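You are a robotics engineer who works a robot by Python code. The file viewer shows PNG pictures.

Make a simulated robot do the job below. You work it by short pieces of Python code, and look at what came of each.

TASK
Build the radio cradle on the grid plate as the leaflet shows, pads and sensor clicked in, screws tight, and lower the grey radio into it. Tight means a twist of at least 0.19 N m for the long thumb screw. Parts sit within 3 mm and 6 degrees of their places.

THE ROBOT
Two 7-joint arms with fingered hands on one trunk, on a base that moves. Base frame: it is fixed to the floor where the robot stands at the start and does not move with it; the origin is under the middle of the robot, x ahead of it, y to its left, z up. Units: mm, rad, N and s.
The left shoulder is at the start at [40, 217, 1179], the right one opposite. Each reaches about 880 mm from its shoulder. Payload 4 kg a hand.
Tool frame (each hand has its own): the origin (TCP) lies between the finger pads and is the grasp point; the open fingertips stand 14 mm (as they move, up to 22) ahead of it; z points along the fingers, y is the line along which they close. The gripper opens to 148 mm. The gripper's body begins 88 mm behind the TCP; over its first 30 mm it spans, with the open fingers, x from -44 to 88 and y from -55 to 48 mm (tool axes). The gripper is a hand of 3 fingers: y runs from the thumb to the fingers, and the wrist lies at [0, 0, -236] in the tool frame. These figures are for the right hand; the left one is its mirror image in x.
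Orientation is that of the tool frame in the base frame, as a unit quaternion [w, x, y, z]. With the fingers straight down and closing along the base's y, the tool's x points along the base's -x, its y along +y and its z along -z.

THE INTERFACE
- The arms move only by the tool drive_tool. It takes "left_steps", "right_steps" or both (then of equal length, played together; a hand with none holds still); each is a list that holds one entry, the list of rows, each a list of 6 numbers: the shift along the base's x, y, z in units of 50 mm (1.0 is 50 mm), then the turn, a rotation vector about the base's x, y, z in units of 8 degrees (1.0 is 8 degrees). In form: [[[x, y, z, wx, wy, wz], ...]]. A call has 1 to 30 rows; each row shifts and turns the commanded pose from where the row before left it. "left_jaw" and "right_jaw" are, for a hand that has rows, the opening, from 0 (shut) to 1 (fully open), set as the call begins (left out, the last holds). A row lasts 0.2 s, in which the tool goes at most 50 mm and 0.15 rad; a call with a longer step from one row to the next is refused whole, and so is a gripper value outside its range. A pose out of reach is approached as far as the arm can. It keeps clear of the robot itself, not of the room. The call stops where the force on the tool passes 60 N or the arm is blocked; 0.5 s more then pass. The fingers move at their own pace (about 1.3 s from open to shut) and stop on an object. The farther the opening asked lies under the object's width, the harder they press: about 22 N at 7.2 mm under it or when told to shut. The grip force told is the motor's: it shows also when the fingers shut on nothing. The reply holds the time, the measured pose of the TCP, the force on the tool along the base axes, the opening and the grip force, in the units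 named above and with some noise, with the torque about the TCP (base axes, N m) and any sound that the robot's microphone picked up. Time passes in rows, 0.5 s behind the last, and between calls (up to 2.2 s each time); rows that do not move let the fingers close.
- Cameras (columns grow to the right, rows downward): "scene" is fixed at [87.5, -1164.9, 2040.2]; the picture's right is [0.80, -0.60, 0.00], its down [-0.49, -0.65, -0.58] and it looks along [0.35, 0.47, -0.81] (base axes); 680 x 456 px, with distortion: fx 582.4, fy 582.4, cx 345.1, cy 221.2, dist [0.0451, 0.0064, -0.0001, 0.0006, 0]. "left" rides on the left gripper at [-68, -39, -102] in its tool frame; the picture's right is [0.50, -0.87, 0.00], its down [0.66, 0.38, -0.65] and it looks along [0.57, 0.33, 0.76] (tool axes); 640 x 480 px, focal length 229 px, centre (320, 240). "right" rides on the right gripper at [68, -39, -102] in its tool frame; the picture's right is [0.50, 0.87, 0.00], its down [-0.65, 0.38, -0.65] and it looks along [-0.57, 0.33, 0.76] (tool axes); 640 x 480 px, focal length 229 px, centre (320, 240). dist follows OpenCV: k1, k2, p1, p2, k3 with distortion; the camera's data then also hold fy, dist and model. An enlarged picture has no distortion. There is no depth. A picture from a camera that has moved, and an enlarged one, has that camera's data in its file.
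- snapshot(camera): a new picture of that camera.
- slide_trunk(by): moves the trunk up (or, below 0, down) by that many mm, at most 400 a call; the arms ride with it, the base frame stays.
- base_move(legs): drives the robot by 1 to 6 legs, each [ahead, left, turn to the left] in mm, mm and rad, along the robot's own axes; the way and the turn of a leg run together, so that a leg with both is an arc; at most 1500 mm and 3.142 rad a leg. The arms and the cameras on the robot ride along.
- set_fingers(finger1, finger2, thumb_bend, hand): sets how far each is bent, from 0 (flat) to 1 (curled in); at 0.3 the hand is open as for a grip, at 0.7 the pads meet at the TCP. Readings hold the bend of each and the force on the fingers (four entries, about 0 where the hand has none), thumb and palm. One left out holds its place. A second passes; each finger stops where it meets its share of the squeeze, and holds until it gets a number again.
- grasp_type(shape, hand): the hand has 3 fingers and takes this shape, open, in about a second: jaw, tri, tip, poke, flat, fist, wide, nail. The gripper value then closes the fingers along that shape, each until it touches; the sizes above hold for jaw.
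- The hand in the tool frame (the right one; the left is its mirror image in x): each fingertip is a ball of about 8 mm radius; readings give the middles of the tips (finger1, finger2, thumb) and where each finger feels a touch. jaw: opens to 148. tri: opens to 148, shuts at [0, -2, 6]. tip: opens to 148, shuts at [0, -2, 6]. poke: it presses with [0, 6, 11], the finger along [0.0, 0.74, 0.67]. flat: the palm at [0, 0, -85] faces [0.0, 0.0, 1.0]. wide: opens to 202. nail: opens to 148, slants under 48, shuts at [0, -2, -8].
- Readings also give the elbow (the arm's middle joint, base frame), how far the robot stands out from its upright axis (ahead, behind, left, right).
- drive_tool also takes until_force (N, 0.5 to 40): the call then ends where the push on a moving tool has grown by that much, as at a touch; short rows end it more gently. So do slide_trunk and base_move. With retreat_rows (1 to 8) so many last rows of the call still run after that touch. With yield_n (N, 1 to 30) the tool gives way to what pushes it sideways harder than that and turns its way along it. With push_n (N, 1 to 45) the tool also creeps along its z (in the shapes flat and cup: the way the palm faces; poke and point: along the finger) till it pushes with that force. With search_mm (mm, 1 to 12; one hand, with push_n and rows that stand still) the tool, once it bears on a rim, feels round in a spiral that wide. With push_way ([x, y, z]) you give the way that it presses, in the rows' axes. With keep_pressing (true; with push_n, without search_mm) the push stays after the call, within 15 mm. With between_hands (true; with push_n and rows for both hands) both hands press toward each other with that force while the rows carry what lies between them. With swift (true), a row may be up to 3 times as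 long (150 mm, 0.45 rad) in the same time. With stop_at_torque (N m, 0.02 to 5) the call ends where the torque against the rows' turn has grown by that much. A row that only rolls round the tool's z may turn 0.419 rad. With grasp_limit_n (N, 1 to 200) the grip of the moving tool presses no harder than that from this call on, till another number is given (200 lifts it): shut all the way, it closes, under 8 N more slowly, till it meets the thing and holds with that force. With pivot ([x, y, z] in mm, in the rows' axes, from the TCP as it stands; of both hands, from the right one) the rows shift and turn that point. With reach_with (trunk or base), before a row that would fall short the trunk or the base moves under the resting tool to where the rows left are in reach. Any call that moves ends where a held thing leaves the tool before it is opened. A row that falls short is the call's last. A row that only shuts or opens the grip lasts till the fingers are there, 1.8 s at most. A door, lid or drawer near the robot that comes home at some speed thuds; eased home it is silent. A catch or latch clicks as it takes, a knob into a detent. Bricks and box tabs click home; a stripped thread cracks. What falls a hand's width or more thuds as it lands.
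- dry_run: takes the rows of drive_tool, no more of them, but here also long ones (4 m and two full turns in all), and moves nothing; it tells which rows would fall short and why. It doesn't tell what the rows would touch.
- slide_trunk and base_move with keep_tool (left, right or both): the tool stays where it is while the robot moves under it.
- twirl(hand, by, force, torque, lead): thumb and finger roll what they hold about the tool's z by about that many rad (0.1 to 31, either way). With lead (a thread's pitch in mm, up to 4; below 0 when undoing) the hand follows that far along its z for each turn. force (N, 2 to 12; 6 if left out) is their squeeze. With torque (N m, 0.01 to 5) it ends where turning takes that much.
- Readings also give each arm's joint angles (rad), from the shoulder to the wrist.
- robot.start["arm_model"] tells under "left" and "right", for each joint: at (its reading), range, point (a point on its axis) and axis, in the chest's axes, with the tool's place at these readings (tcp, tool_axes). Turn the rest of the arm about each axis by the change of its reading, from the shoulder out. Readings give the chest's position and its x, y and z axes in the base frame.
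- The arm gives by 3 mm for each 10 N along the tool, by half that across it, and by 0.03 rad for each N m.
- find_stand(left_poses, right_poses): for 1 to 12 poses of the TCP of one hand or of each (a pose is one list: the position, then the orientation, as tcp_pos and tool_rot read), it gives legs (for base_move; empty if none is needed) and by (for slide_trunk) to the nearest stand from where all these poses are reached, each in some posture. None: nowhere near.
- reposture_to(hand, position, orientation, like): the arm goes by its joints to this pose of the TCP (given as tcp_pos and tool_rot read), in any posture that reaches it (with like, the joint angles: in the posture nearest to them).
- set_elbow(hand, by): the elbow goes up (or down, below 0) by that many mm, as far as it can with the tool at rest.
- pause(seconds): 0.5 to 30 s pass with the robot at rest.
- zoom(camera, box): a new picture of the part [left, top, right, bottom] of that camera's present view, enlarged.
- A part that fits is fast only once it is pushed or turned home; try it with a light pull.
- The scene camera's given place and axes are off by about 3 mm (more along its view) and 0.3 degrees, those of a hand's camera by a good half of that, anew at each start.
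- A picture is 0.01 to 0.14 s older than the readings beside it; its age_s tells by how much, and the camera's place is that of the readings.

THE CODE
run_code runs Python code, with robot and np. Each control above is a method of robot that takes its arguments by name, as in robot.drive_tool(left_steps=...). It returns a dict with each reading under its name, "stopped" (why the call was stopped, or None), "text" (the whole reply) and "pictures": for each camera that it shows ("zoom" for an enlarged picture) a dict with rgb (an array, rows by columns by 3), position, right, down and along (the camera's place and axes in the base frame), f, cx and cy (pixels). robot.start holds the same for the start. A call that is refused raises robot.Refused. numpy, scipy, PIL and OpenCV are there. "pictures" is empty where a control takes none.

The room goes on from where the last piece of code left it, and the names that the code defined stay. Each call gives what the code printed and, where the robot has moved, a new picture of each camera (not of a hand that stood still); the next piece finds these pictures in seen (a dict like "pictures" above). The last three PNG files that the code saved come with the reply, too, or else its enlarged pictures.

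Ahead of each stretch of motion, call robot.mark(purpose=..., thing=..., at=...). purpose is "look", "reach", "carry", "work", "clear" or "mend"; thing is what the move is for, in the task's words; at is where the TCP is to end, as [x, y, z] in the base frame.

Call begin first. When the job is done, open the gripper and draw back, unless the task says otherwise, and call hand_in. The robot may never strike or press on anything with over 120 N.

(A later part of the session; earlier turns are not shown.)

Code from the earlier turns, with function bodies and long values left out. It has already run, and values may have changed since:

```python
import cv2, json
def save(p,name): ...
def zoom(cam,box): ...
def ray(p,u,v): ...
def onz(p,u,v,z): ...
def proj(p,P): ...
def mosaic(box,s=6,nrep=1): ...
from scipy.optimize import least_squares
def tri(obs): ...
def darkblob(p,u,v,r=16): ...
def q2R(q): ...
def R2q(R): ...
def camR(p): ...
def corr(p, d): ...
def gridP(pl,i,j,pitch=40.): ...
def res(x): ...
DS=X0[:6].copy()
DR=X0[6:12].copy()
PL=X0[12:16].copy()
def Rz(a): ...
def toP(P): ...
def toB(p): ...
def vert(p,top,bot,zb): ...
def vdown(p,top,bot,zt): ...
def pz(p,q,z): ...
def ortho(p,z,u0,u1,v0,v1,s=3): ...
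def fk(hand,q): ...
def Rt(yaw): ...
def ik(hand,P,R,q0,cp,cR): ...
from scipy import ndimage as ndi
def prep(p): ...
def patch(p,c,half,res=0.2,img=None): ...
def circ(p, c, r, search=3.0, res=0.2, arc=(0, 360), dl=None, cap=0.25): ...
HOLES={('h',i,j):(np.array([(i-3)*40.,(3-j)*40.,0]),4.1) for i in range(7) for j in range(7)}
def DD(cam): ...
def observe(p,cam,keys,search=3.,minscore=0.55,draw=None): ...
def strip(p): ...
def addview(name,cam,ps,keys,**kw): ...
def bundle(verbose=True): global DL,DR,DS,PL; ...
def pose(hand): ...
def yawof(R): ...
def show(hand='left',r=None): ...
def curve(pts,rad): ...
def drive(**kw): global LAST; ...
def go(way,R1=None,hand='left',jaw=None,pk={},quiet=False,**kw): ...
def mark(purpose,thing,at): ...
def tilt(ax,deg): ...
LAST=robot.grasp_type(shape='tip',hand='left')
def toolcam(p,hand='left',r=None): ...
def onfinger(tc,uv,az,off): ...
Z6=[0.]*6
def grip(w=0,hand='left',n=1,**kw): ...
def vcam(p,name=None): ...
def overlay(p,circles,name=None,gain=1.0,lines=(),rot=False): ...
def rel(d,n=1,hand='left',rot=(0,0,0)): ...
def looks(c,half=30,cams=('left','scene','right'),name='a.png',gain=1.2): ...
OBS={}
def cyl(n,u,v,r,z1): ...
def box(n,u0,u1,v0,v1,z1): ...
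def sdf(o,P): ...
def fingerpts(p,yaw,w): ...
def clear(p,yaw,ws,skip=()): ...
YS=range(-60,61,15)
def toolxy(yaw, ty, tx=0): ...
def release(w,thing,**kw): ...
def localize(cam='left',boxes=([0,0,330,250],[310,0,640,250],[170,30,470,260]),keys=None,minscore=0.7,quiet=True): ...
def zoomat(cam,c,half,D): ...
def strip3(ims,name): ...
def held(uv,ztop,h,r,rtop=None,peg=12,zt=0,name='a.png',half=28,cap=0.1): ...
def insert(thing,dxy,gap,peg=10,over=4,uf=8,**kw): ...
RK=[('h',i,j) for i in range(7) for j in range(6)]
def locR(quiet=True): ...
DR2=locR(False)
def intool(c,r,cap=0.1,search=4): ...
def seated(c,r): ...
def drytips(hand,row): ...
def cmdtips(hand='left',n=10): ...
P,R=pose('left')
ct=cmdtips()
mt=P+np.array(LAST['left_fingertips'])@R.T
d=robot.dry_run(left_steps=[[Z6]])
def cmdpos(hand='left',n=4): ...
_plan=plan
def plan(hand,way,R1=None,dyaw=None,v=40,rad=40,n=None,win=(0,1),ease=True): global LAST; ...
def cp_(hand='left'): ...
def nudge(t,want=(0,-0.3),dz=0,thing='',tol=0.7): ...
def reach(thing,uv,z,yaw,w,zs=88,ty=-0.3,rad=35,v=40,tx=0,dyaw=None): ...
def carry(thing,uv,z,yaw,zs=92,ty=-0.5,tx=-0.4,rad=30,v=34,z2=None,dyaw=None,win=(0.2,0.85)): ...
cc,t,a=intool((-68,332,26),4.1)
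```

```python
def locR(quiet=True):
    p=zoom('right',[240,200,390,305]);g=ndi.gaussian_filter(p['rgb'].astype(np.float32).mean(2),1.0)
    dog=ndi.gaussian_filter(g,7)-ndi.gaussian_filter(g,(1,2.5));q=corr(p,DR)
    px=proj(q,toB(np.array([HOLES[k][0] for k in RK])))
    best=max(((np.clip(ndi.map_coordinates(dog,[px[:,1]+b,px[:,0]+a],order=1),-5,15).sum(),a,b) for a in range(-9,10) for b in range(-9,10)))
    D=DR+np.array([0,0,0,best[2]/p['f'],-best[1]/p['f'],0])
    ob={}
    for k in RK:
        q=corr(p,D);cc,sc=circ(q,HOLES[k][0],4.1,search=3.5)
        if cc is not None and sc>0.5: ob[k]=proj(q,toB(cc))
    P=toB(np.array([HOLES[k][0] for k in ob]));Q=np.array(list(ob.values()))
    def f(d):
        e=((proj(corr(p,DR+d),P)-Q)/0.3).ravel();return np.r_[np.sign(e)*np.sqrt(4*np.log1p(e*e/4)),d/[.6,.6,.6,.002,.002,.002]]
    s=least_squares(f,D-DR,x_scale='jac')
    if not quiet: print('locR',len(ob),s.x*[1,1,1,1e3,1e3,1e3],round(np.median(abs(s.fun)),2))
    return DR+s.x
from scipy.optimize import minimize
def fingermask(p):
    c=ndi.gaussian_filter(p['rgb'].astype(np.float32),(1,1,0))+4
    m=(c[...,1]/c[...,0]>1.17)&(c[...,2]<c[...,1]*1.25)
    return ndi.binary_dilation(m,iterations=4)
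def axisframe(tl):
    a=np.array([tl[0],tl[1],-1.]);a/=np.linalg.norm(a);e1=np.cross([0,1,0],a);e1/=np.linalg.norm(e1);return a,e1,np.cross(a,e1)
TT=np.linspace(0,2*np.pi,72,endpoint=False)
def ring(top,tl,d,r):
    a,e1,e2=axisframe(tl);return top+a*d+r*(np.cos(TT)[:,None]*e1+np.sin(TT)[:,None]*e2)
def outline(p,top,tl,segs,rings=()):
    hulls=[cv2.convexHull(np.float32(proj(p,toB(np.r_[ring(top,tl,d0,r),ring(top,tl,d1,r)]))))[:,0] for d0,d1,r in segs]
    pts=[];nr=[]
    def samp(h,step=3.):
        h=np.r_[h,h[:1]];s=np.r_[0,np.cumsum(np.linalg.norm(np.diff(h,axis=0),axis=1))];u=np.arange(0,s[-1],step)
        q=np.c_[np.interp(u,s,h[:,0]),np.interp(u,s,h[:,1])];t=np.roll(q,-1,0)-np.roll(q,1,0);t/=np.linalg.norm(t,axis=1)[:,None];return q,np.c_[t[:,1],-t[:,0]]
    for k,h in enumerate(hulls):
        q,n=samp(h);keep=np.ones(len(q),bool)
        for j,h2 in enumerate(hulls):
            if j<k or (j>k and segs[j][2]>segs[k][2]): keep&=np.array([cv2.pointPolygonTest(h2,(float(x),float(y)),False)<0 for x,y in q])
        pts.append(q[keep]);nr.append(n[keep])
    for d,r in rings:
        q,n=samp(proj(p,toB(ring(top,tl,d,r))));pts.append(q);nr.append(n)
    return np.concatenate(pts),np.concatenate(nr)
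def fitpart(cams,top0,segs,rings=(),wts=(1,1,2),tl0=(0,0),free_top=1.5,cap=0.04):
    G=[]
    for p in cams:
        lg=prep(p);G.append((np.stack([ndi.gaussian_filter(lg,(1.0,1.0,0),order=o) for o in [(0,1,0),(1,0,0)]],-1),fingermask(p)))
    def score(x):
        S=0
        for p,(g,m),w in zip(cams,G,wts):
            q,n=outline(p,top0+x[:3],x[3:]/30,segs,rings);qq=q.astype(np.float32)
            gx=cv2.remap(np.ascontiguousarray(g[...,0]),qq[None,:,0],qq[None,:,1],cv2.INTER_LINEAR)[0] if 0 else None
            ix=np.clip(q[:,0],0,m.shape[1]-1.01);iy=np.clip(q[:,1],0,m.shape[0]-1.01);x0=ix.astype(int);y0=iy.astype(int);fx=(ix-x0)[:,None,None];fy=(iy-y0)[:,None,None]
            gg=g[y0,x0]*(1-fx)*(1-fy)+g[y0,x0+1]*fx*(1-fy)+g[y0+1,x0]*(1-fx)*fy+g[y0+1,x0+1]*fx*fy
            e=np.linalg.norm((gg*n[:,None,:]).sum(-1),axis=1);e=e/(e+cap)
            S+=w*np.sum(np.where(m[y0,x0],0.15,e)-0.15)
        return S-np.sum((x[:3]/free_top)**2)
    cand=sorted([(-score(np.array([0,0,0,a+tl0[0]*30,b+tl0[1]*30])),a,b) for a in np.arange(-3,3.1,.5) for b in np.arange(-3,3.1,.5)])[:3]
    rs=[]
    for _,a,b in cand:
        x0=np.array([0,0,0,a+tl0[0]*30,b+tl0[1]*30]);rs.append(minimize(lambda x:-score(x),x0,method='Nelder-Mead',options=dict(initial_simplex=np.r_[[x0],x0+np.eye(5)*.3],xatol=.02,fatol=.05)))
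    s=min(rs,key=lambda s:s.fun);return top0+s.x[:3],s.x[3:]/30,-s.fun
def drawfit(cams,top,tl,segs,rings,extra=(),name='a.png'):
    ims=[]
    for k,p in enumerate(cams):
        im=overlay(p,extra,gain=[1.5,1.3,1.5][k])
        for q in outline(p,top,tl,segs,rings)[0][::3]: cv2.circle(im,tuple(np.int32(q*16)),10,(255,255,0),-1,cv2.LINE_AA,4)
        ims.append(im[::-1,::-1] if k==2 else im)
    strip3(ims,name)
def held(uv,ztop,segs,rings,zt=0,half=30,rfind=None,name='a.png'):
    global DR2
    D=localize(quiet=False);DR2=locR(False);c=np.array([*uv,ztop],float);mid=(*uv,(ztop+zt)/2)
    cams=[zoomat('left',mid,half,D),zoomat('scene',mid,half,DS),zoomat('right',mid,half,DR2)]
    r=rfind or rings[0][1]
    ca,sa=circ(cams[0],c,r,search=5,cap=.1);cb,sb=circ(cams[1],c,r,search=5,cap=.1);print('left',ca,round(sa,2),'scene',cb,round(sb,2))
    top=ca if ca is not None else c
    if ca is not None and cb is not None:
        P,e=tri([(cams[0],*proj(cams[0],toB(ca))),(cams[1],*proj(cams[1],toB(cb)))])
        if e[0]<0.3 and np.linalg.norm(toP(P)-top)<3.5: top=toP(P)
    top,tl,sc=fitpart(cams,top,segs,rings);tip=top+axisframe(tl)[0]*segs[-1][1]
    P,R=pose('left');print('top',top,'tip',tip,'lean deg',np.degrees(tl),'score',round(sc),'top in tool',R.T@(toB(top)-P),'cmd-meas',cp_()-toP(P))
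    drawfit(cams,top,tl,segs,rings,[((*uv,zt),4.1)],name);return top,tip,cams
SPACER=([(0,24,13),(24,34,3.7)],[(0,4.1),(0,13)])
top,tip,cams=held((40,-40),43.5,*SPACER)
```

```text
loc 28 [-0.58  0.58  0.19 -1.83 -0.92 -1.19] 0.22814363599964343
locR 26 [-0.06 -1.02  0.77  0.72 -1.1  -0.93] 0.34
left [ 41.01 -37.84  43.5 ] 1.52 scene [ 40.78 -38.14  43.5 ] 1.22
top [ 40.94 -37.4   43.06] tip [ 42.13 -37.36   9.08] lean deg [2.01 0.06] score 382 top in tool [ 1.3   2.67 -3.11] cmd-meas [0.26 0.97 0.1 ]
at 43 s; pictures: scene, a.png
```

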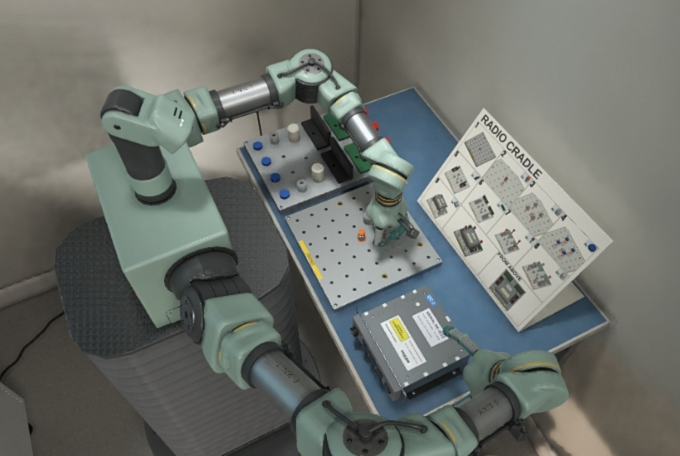

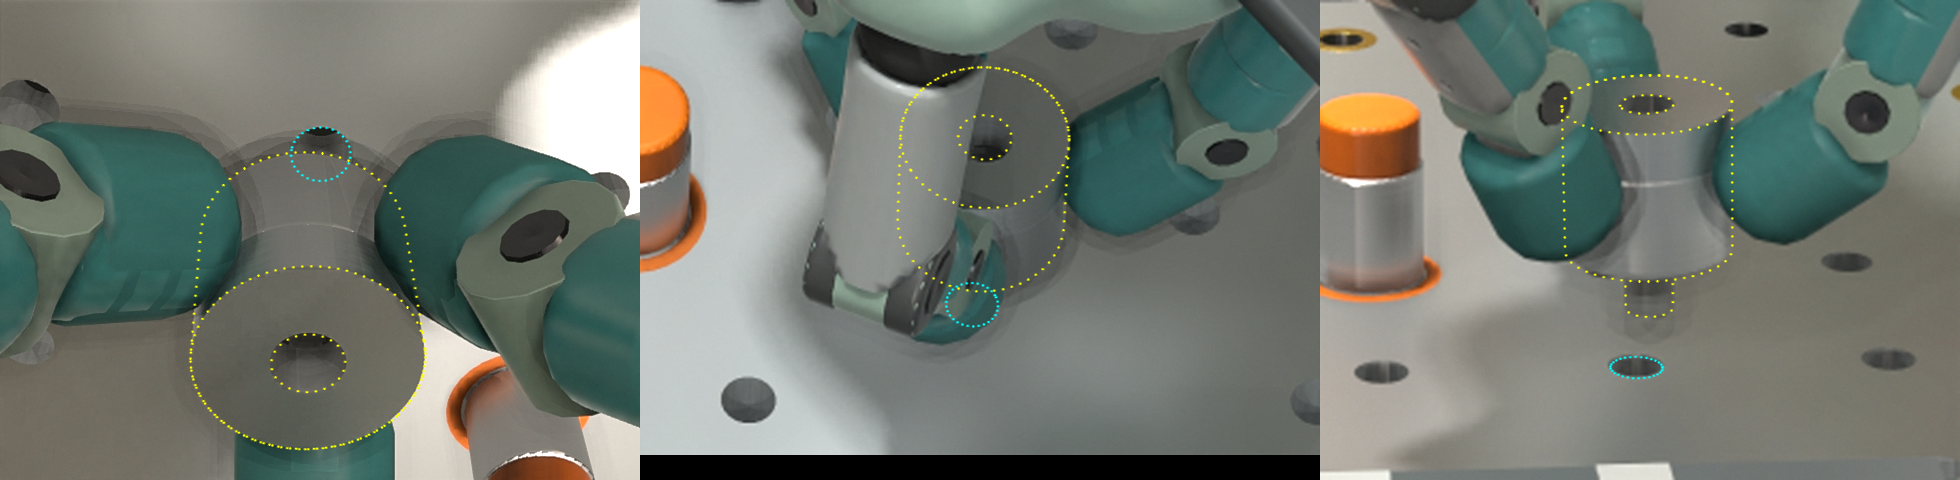

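```python
def truetcp(cam_true,hand='left'):
    p=robot.snapshot(camera=hand)['pictures'][hand];q=corr(p,DD(hand));P,R=pose(hand)
    return toP(cam_true['position']+camR(cam_true)@(camR(q).T@(P-q['position'])))
def aim(tip,uv,cams,k=0.7):
    T=truetcp(cams[0]);e=cp_()-T;d=np.array(uv)-tip[:2]-k*e[:2]
    print('true tcp',T,'read',toP(pose('left')[0]),'cmd-true',e,'shift',d);return d
d=aim(tip,(40,-40),cams)
insert('spacer',d,tip[2]+10,over=3.5)
o=looks((40,-40,15))
```

```text
true tcp [ 40.28 -39.23  40.32] read [ 39.71 -40.08  39.94] cmd-true [-0.31  0.11 -0.28] shift [-1.91 -2.72]
l t 45.5 p [ 39.22 -42.32  20.14] yaw -50.4 z [5.79 4.29] F [0.7  1.15 5.8 ] T [ 0.02  0.04 -0.01] w 22.5 g 11.7 j7 -1.431 | stop: None
   > left joints allow a turn about the tool's z of: [1.571, -4.887]
   seat expected at z 20.9
at 46 s; pictures: scene, left, a.png
```

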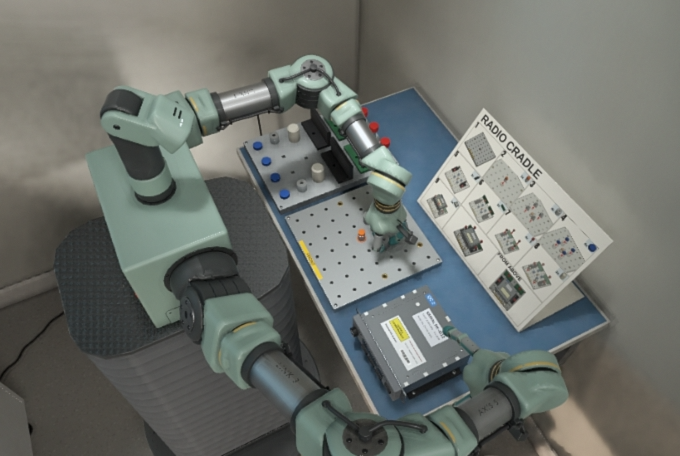

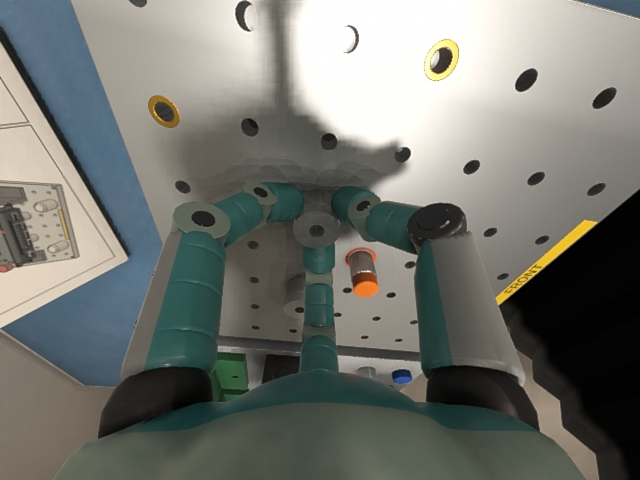

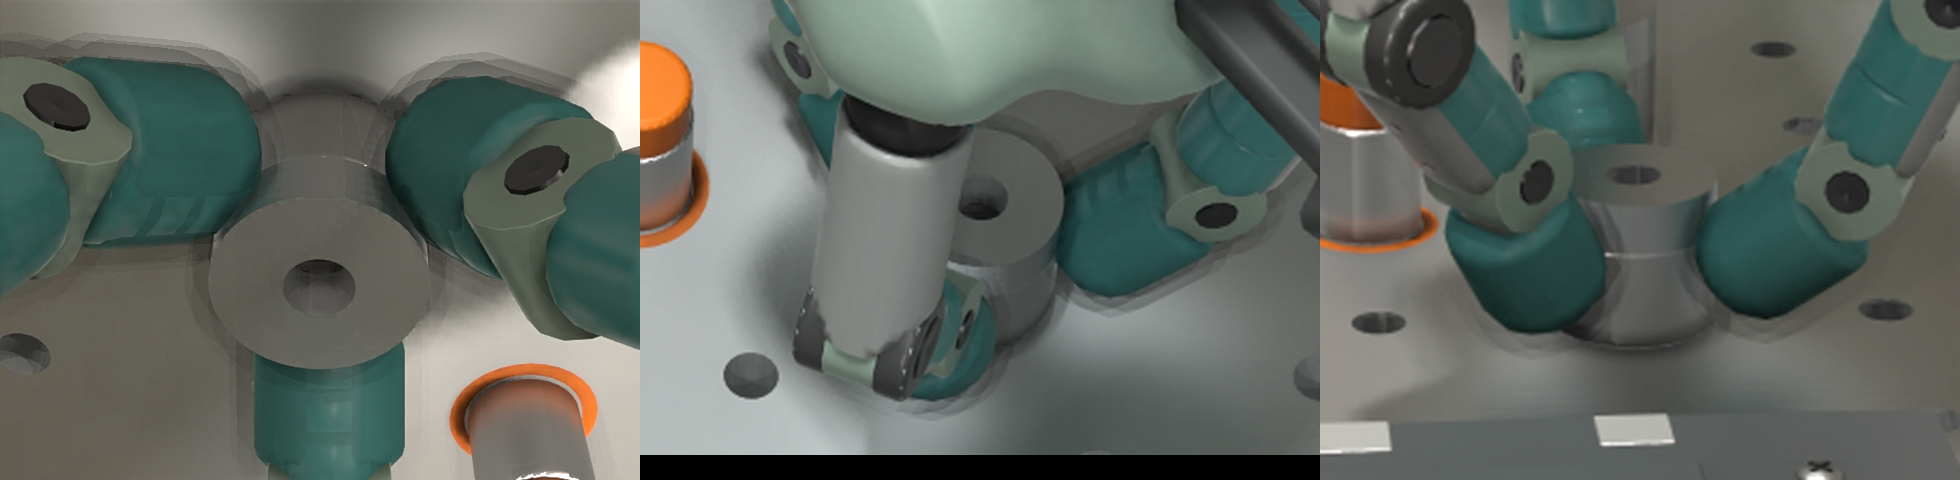

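```python
release(36,'spacer')
del OBS['sp2'];cyl('S2',40,-40,13,24)
print([(y,clear((-68,395,23.5),y,[38,24],['sp3'])[0]) for y in range(-15,46,10)],[(y,clear((-40,40,18),y,[36,24])[0]) for y in YS])
reach('spacer',(-68,395),23.5,5,38,ty=0.5)
cc,t,a=intool((-68,395,26),4.1);b=seated((40,-40,24),4.1)
if np.hypot(t[0],t[1]-0.5)<2:
    grip(0)
    carry('spacer',(-40,40),39,-10,ty=0.7,tx=0,zs=90)
    top,tip,cams=held((-40,40),42,*SPACER)
```

```text
[(-15, 2.2), (-5, 10.0), (5, 7.8), (15, 4.9), (25, 3.5), (35, 3.5), (45, 1.3)] [(-60, 0.4), (-45, 10.9), (-30, 13.9), (-15, 17.1), (0, 22.3), (15, 13.0), (30, 5.1), (45, 1.8), (60, 5.1)]
l t 52.2 p [-67.95 393.83  23.64] yaw 5.4 z [-1.98 -0.28] F [ 0.46  0.8  -0.2 ] T [-0.    0.02 -0.01] w 37.8 g 0.1 j7 -1.127 | stop: None
   > left joints allow a turn about the tool's z of: [1.92, -4.189]
part [-68.87 394.85  26.  ] 1.67 in tool [ 0.83  1.1  -2.36] tcp [-67.95 393.83  23.64]
seat check [ 39.61 -40.22  24.  ] 1.98
l t 53.6 p [-68.02 394.22  23.34] yaw 5.4 z [-1.98 -0.28] F [-0.45  0.22  0.3 ] T [-0.    0.01  0.  ] w 23.0 g 11.9 j7 -1.129 | stop: None
   > left joints allow a turn about the tool's z of: [1.92, -4.189]
   tips [[-14.8, 8.9, 4.8], [17.8, 9.9, 4.5], [0.6, -17.9, 5.4]] [10.5, 10.6, 0.0, 0.0, 10.9, 0.0]
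l t 57.4 p [-39.53  37.55  38.34] yaw -9.8 z [-0.02  2.  ] F [ 0.51 -0.   -0.1 ] T [ 0.03 -0.01 -0.02] w 23.0 g 11.9 j7 -0.534 | stop: None
   > left joints allow a turn about the tool's z of: [2.618, -4.014]
loc 30 [ 0.19  1.34  0.7   0.45  1.61 -1.68] 0.22442791226518138
locR 27 [-0.05 -0.97  0.76  0.91 -1.1  -1.05] 0.38
left [-40.48  40.03  42.  ] 1.49 scene [-40.63  40.15  42.  ] 1.8
top [-40.46  39.87  42.5 ] tip [-40.39  40.37   8.5 ] lean deg [0.12 0.85] score 425 top in tool [ 1.32  2.13 -4.15] cmd-meas [-0.99  2.2   0.58]
at 57 s; pictures: scene, left, a.png
```

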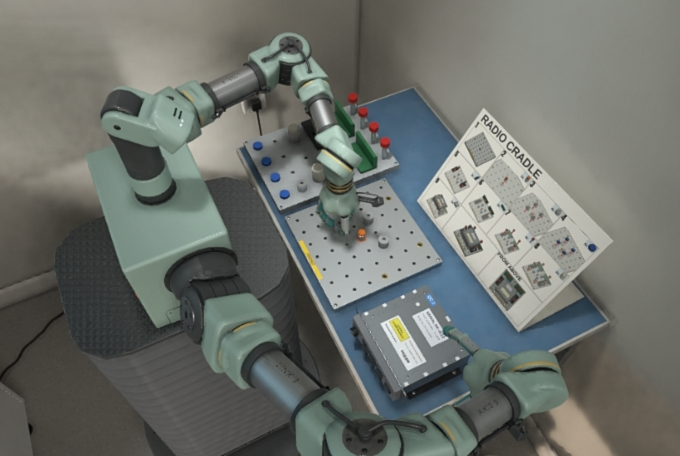

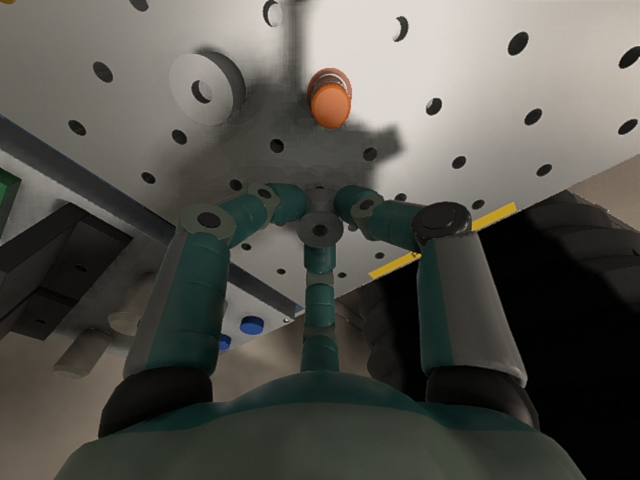

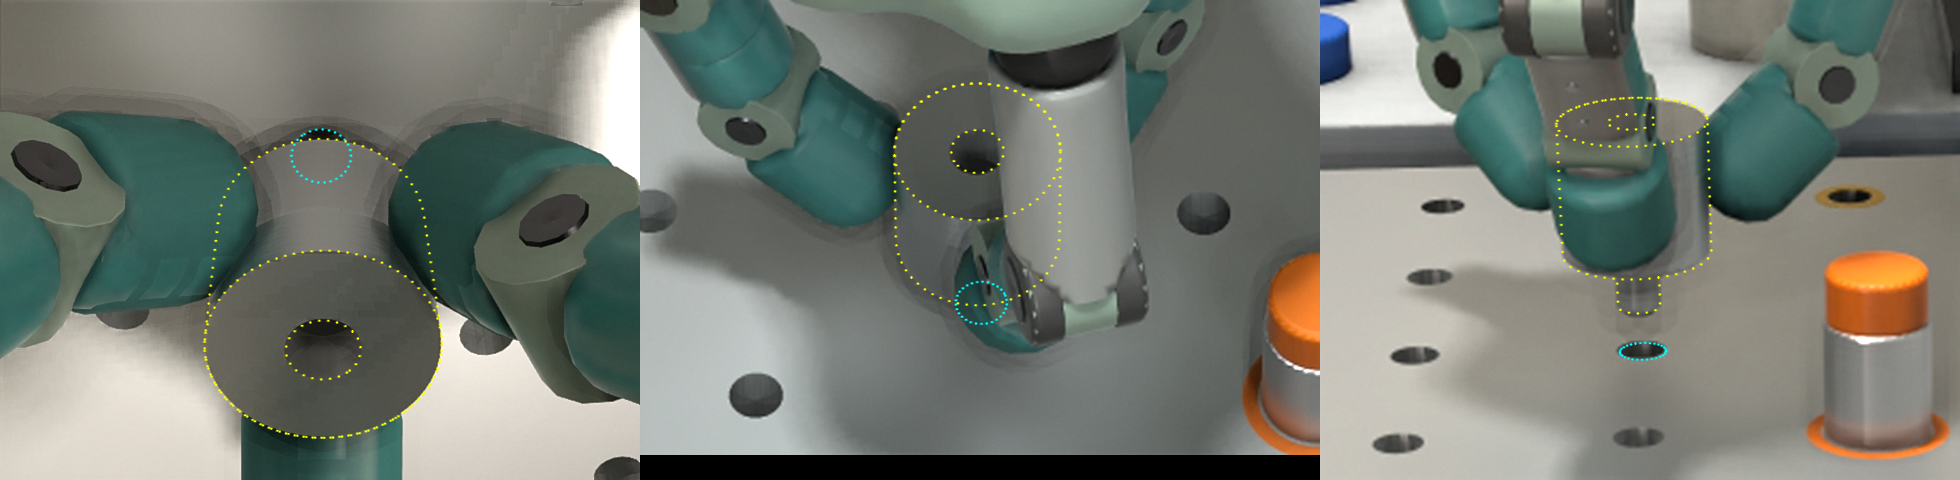

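```python
d=aim(tip,(-40,40),cams)
zs=toP(pose('left')[0])[2]-tip[2]-10
insert('spacer',d,tip[2]+10,over=3)
if toP(pose('left')[0])[2]<zs+1.8:
    release(36,'spacer')
    del OBS['sp3'];cyl('S3',-40,40,13,24)
    print([(y,clear((-68,206,24),y,[37,24],['sp0'])[0]) for y in range(-60,61,10)],[(y,clear((-40,-40,18),y,[36,24])[0]) for y in YS])
```

```text
true tcp [-40.86  38.17  38.65] read [-39.53  37.55  38.34] cmd-true [0.34 1.58 0.26] shift [ 0.15 -1.48]
l t 59.5 p [-39.05  37.74  19.34] yaw -9.8 z [2.   0.02] F [-0.07  1.41  4.8 ] T [ 0.04 -0.03  0.01] w 22.9 g 11.7 j7 -0.52 | stop: None
   > left joints allow a turn about the tool's z of: [2.618, -4.014]
   seat expected at z 19.8
[(-60, 10.5), (-50, 5.3), (-40, -2.9), (-30, -10.9), (-20, -15.7), (-10, -15.6), (0, -10.6), (10, -2.6), (20, 4.7), (30, 4.0), (40, 4.7), (50, 6.8), (60, 10.1)] [(-60, 13.9), (-45, 17.1), (-30, 13.9), (-15, 10.9), (0, 0.4), (15, -4.5), (30, 0.4), (45, 10.9), (60, 13.9)]
at 62 s; pictures: scene, left
```

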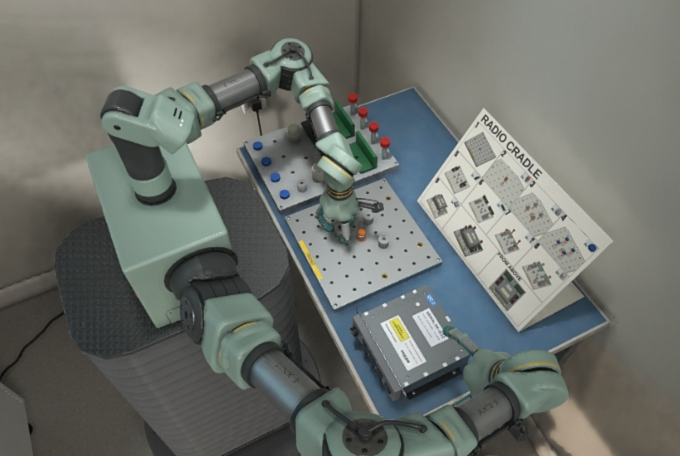

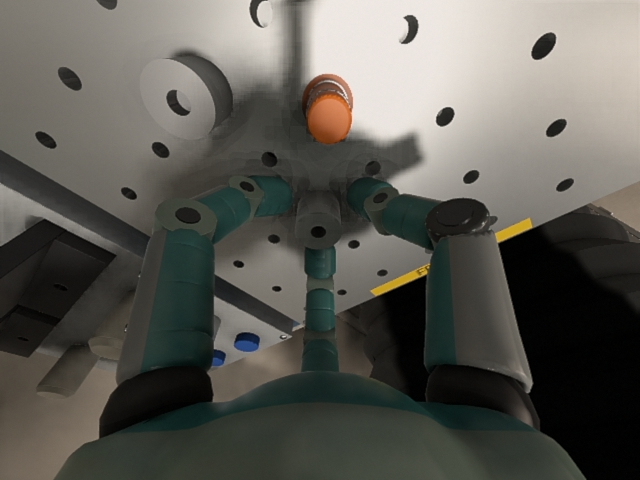

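```python
def pathclear(rows,ws,skip=(),load=None):
    p=cp_();yaw=yawof(pose('left')[1]);best=(99,'',0)
    for i,r_ in enumerate(rows):
        for s_ in range(3):
            p=p+Rz(PL[3]).T@np.array(r_[:3])*50/3;yaw+=r_[5]*8/3
            c=clear(p,yaw,ws,skip);best=min(best,(*c,i))
            if load is not None:
                L=load(p,yaw)
                for n,o in OBS.items():
                    if n not in skip: best=min(best,(round(float(sdf(o,L).min()),1),'load-'+n,i))
    return best
def roundload(r,zb,peg=10):
    return lambda p,yaw: np.r_[p+np.c_[r*np.cos(TT[::6]),r*np.sin(TT[::6]),0*TT[::6]-zb],[p-[0,0,zb+peg]]]
def reach(thing,uv,z,yaw,w,zs=88,ty=0.5,rad=35,v=40,tx=0,dyaw=None,skip=(),minc=2):
    p=cp_();t=np.array(uv,float)-toolxy(yaw,ty,tx)
    rows=plan('left',[(p[0],p[1],max(zs,p[2])),(*t,zs),(*t,z)],Rt(yaw),v=v,rad=rad,win=(0.2,0.8),dyaw=dyaw)
    c=pathclear(rows,[w,LAST['left_width']],skip);print('clear',c,len(rows));assert c[0]>minc
    mark('reach',thing,(*t,z));drive(left_steps=[rows],left_jaw=w/148.);show()
def carry(thing,uv,z,yaw,zs=92,ty=0.7,tx=0,rad=30,v=34,z2=None,dyaw=None,win=(0.2,0.85),skip=(),load=None,minc=2,via=()):
    p=cp_();t=np.array(uv,float)-toolxy(yaw,ty,tx)
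    rows=plan('left',[(p[0],p[1],zs),*via,(*t,z2 or zs),(*t,z)],Rt(yaw),v=v,rad=rad,win=win,dyaw=dyaw)
    c=pathclear(rows,[LAST['left_width']],skip,load);print('clear',c,len(rows));assert c[0]>minc
    mark('carry',thing,(*t,z));drive(left_steps=[rows]);show()
reach('spacer',(-68,206),23.5,-62,38,skip=['sp0','S3'],zs=75)
cc,t,a=intool((-68,206,26),4.1);b=seated((-40,40,24),4.1)
if np.hypot(t[0],t[1]-0.5)<2:
    grip(0);del OBS['sp0']
    carry('spacer',(-40,-40),39,-50,zs=76,load=roundload(13,21),rad=25)
    top,tip,cams=held((-40,-40),42,*SPACER)
```

```text
clear (9.1, 'pad0', 10) 11
l t 64.4 p [-67.41 205.19  22.94] yaw -62.2 z [-1.67 -8.07] F [-0.96 -0.29 -0.8 ] T [ 0.01  0.   -0.01] w 36.7 g 0.1 j7 -1.58 | stop: None
   > left joints allow a turn about the tool's z of: [1.571, -5.236]
part [-67.73 203.4   26.  ] 1.7 in tool [-1.46 -1.13 -3.05] tcp [-67.41 205.19  22.94]
seat check [-40.51  39.37  24.  ] 2.12
at 64 s; pictures: scene, left, 450_zoom.png, 452_zoom.png
```

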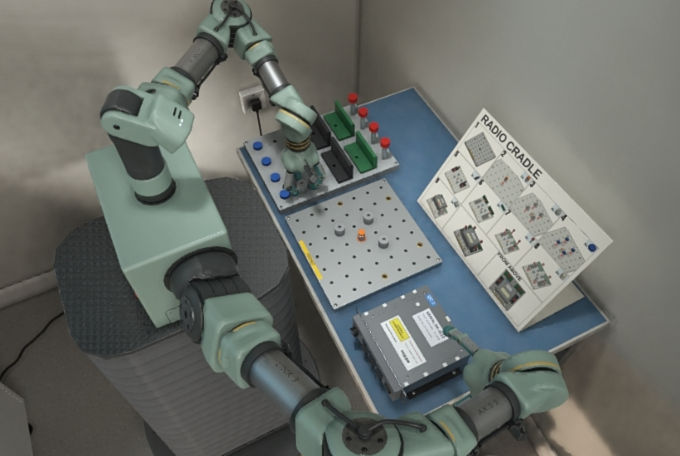

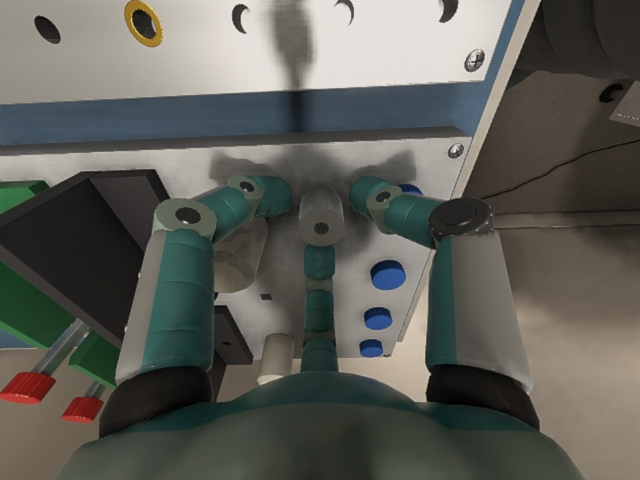

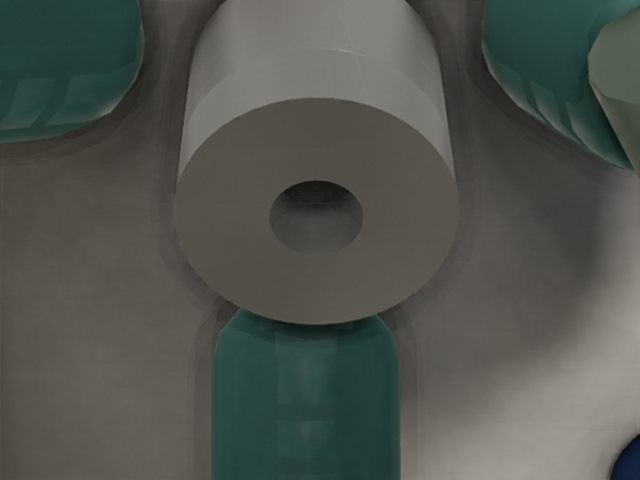

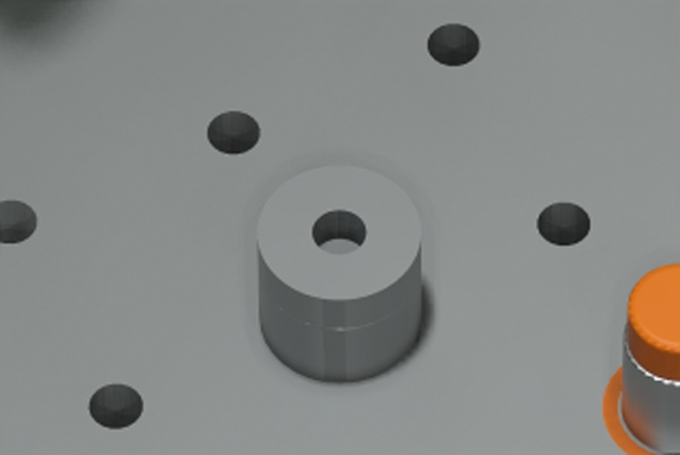

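```python
print(cp_());nudge(np.array([t[0]*.7,0.5+(t[1]-0.5)*.7]),want=(0,0.5),thing='spacer')
cc,t,a=intool((-68,206,26),4.1)
grip(0);del OBS['sp0']
carry('spacer',(-40,-40),39,-50,zs=76,load=roundload(13,21),rad=25)
top,tip,cams=held((-40,-40),42,*SPACER)
```

```text
[-68.5  205.69  23.66]
l t 65.0 p [-69.   205.5   22.54] yaw -62.1 z [-1.66 -8.08] F [ 0.01 -0.61 -0.4 ] T [-0.03  0.   -0.02] w 36.7 g 0.0 j7 -1.573 | stop: None
   > left joints allow a turn about the tool's z of: [1.571, -5.236]
part [-67.64 205.1   26.  ] 1.6 in tool [-1.01  0.99 -3.46] tcp [-69.   205.5   22.54]
l t 66.3 p [-68.98 205.41  22.44] yaw -62.1 z [-1.66 -8.08] F [ 0.88 -0.34 -0.2 ] T [0.05 0.02 0.03] w 20.6 g 7.8 j7 -1.571 | stop: None
   > left joints allow a turn about the tool's z of: [1.571, -5.236]
   tips [[-15.7, 9.5, 6.1], [17.3, 9.7, 6.0], [0.1, -16.9, 6.0]] [8.0, 8.9, 0.0, 0.1, 8.2, 0.0]
clear (16.0, 'pad0', 0) 12
l t 69.2 p [-39.49 -40.62  38.14] yaw -50.3 z [-5.65  2.03] F [ 0.04 -0.2  -0.2 ] T [-0.01  0.03  0.02] w 20.5 g 8.8 j7 -1.155 | stop: None
   > left joints allow a turn about the tool's z of: [1.92, -4.712]
loc 26 [ 0.24  0.01  0.91 -1.03  0.11 -0.54] 0.2738937451424921
locR 23 [ 0.02 -0.7   0.99  1.26 -1.18 -0.98] 0.41
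left [-40.23 -39.27  42.  ] 1.39 scene [-40.08 -39.65  42.  ] 1.46
top [-40.14 -39.69  42.76] tip [-40.07 -39.43   8.76] lean deg [0.11 0.45] score 445 top in tool [ 1.16  0.08 -4.61] cmd-meas [-1.33  0.1   0.77]
at 69 s; pictures: scene, left, a.png
```

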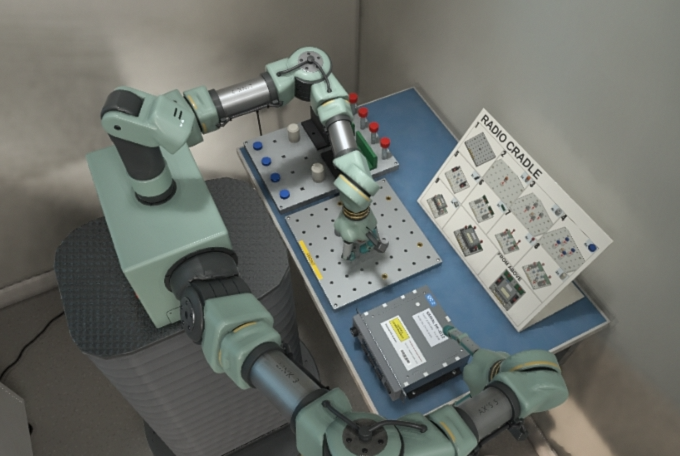

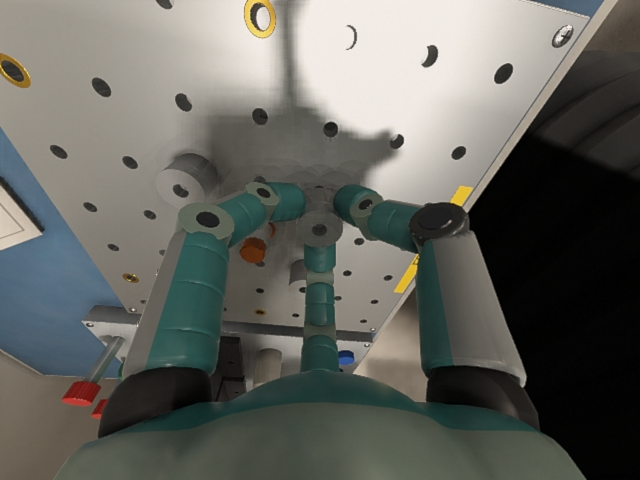

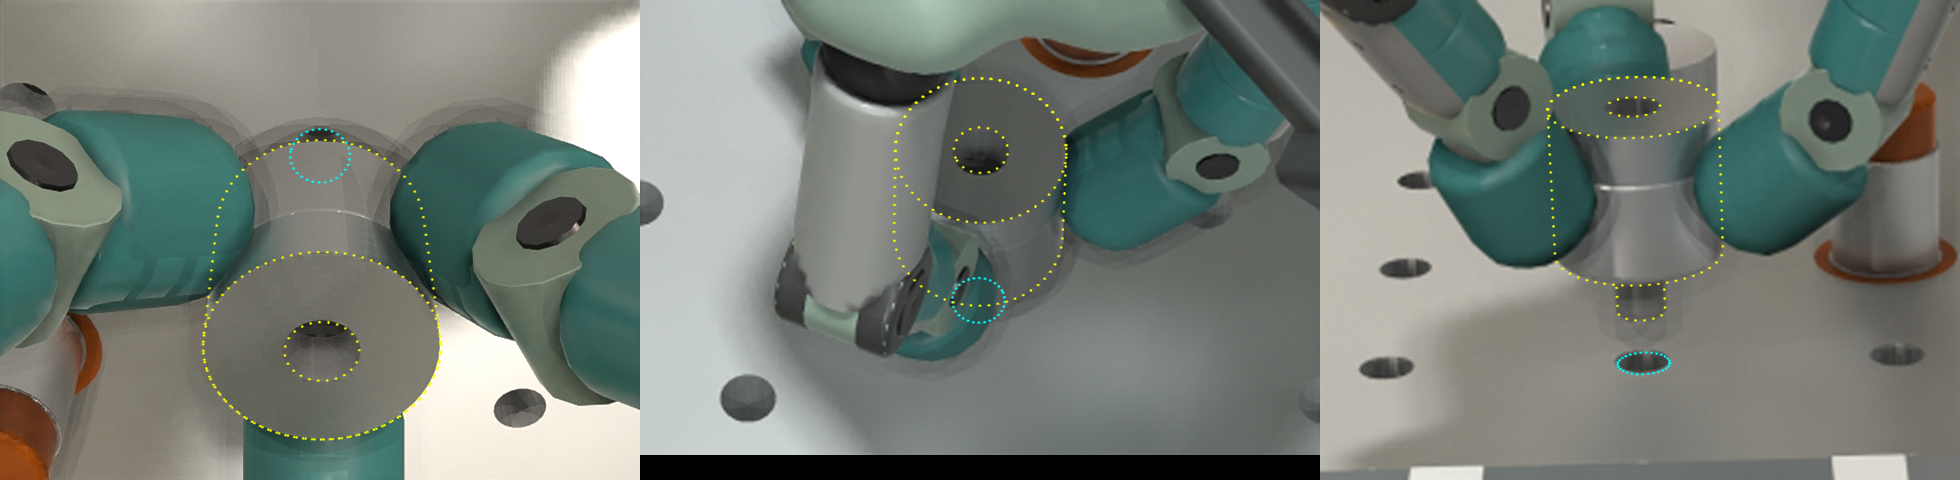

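```python
d=aim(tip,(-40,-40),cams)
zs=toP(pose('left')[0])[2]-tip[2]-10
insert('spacer',d,tip[2]+10,over=3)
if toP(pose('left')[0])[2]<zs+1.8:
    release(36,'spacer');cyl('S4',-40,-40,13,24)
    print([(y,clear((-118,206,16),y,[37,24],['pad0'])[0]) for y in range(-60,61,15)])
    reach('pad',(-118,206),21,-25,36,skip=['pad0','S4'],zs=62)
    drive(left_steps=[rel((0,0,-8),4)],until_force=2);show();print(cp_())
    cc,t,a=intool((-118,206,11),12.8);b=seated((-40,-40,24),4.1)
    o=looks((-118,206,12))
```

```text
true tcp [-39.86 -39.96  37.54] read [-39.49 -40.62  38.14] cmd-true [-0.96 -0.56  1.38] shift [ 0.74 -0.18]
l t 71.3 p [-39.7  -42.19  19.84] yaw -50.4 z [-2.56 -1.2 ] F [-0.87 -0.27  5.1 ] T [ 0.03  0.01 -0.02] w 21.0 g 11.7 j7 -1.145 | stop: None
   > left joints allow a turn about the tool's z of: [1.92, -4.712]
   seat expected at z 19.4
[(-60, 5.7), (-45, 8.2), (-30, 15.2), (-15, 24.3), (0, 31.5), (15, 24.3), (30, 15.2), (45, 8.2), (60, 5.7)]
clear (17.5, 'S3', 0) 10
l t 75.7 p [-117.68  204.57   22.14] yaw -24.8 z [0.98 7.94] F [-0.1  -0.02 -0.4 ] T [ 0.    0.03 -0.05] w 35.5 g 0.1 j7 -0.805 | stop: None
   > left joints allow a turn about the tool's z of: [2.443, -4.363]
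l t 77.1 p [-117.91  205.24   16.84] yaw -24.8 z [0.98 7.94] F [-0.45 -0.29  0.6 ] T [ 0.01 -0.03  0.01] w 36.8 g 0.1 j7 -0.803 | stop: stopped in row 4 (left hand): the force on the tool changed by as much as was asked; the commanded pose now lies on the row's line, as far along as the tool got
   > left joints allow a turn about the tool's z of: [2.443, -4.363]
   > stopped in row 4 (left hand): the force on the tool changed by as much as was asked; the commanded pose now lies on the row's line, as far along as the tool got
[-118.22  205.72   16.79]
part [-118.19  206.25   11.  ] 1.62 in tool [0.66 0.75 5.85] tcp [-117.91  205.24   16.84]
seat check [-39.73 -40.48  24.  ] 1.94
at 77 s; pictures: scene, left, a.png
```

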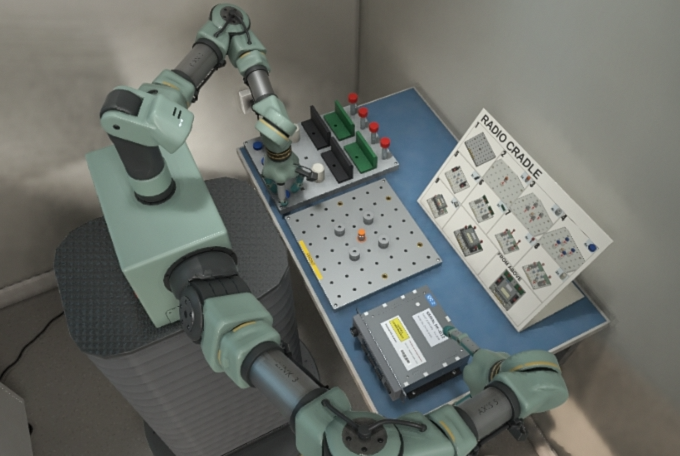

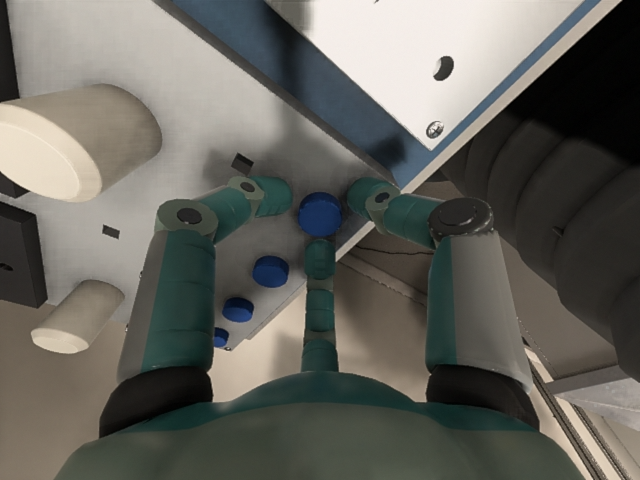

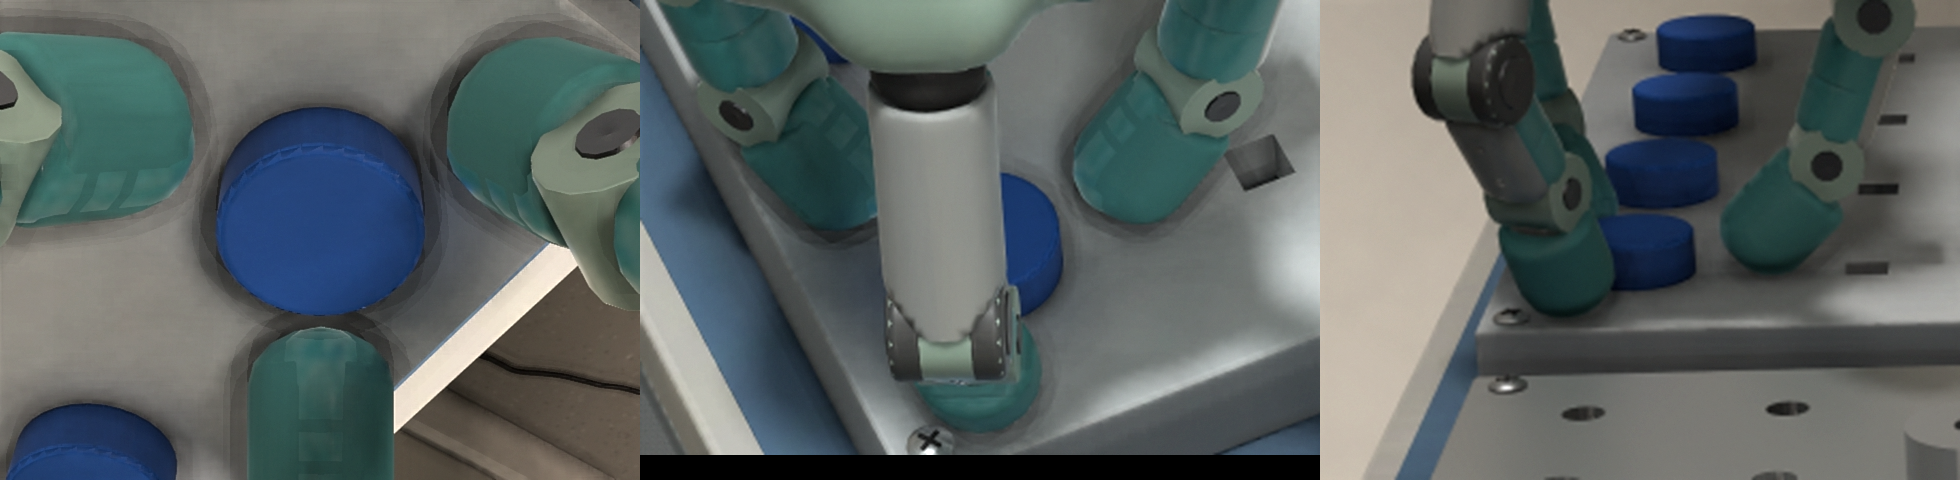

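```python
mark('reach','pad',(-118,205.5,16.5))
grip(0,push_n=2,grasp_limit_n=10)
o=looks((-118,206,12),half=24)
cc,t,a=intool((-118,206,11),12.8)
```

```text
l t 79.2 p [-118.38  206.07   17.04] yaw -24.8 z [0.98 7.94] F [-0.63  0.08  2.3 ] T [-0.05  0.01 -0.01] w 23.1 g 10.0 j7 -0.805 | stop: None
   > left joints allow a turn about the tool's z of: [2.443, -4.363]
   tips [[-16.9, 9.1, 4.9], [15.1, 8.6, 5.4], [0.0, -18.3, 4.8]] [8.9, 8.7, 0.0, 0.1, 10.0, 0.0]
part [-119.01  207.01   11.  ] 1.42 in tool [0.96 0.54 6.05] tcp [-118.38  206.07   17.04]
at 79 s; pictures: scene, left, a.png
```

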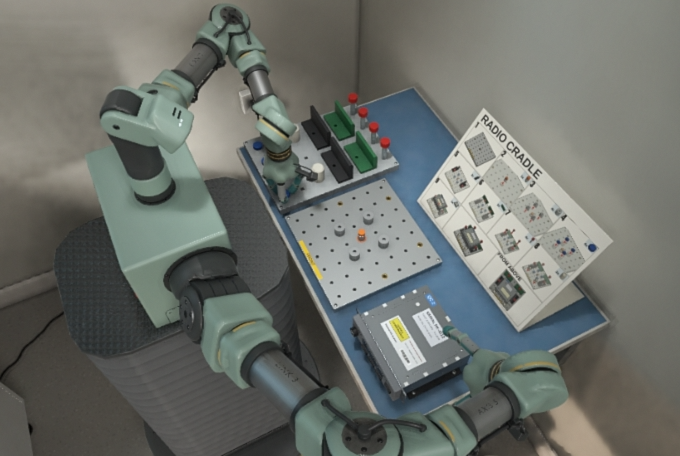

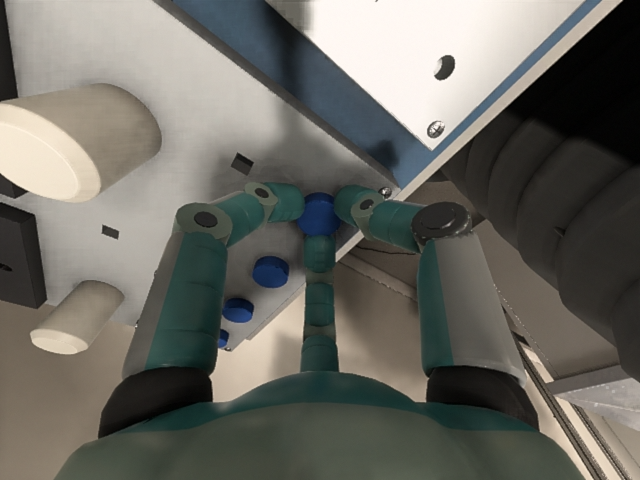

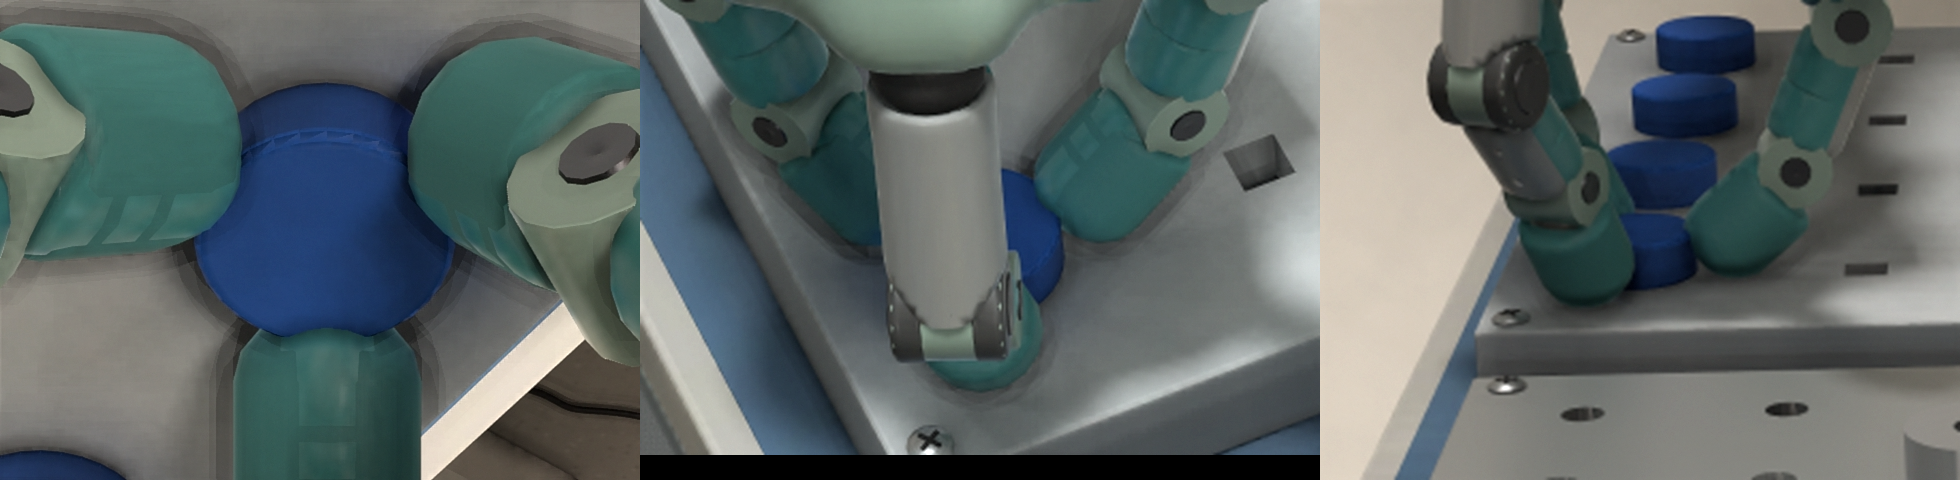

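```python
mark('carry','pad',(-118,205.5,23))
drive(left_steps=[rel((0,0,7),2)]);show();print(LAST['left_fingertips'],LAST['left_finger forces'])
o=looks((-118,206,15),half=24)
cc,t,a=intool((-118,206,16.5),12.8)
```

```text
l t 80.2 p [-119.16  203.78   23.24] yaw -24.8 z [1.22 9.92] F [0.26 0.25 0.8 ] T [0.01 0.02 0.01] w 22.7 g 10.0 j7 -0.806 | stop: None
   > left joints allow a turn about the tool's z of: [2.443, -4.363]
[[-16.9, 9.1, 4.9], [15.1, 8.6, 5.4], [0.0, -18.3, 4.8]] [8.4, 8.4, 0.1, 0.0, 8.3, 0.1]
part [-117.85  205.72   16.5 ] 1.4 in tool [-0.4   2.25  6.76] tcp [-119.16  203.78   23.24]
at 80 s; pictures: scene, left, a.png
```

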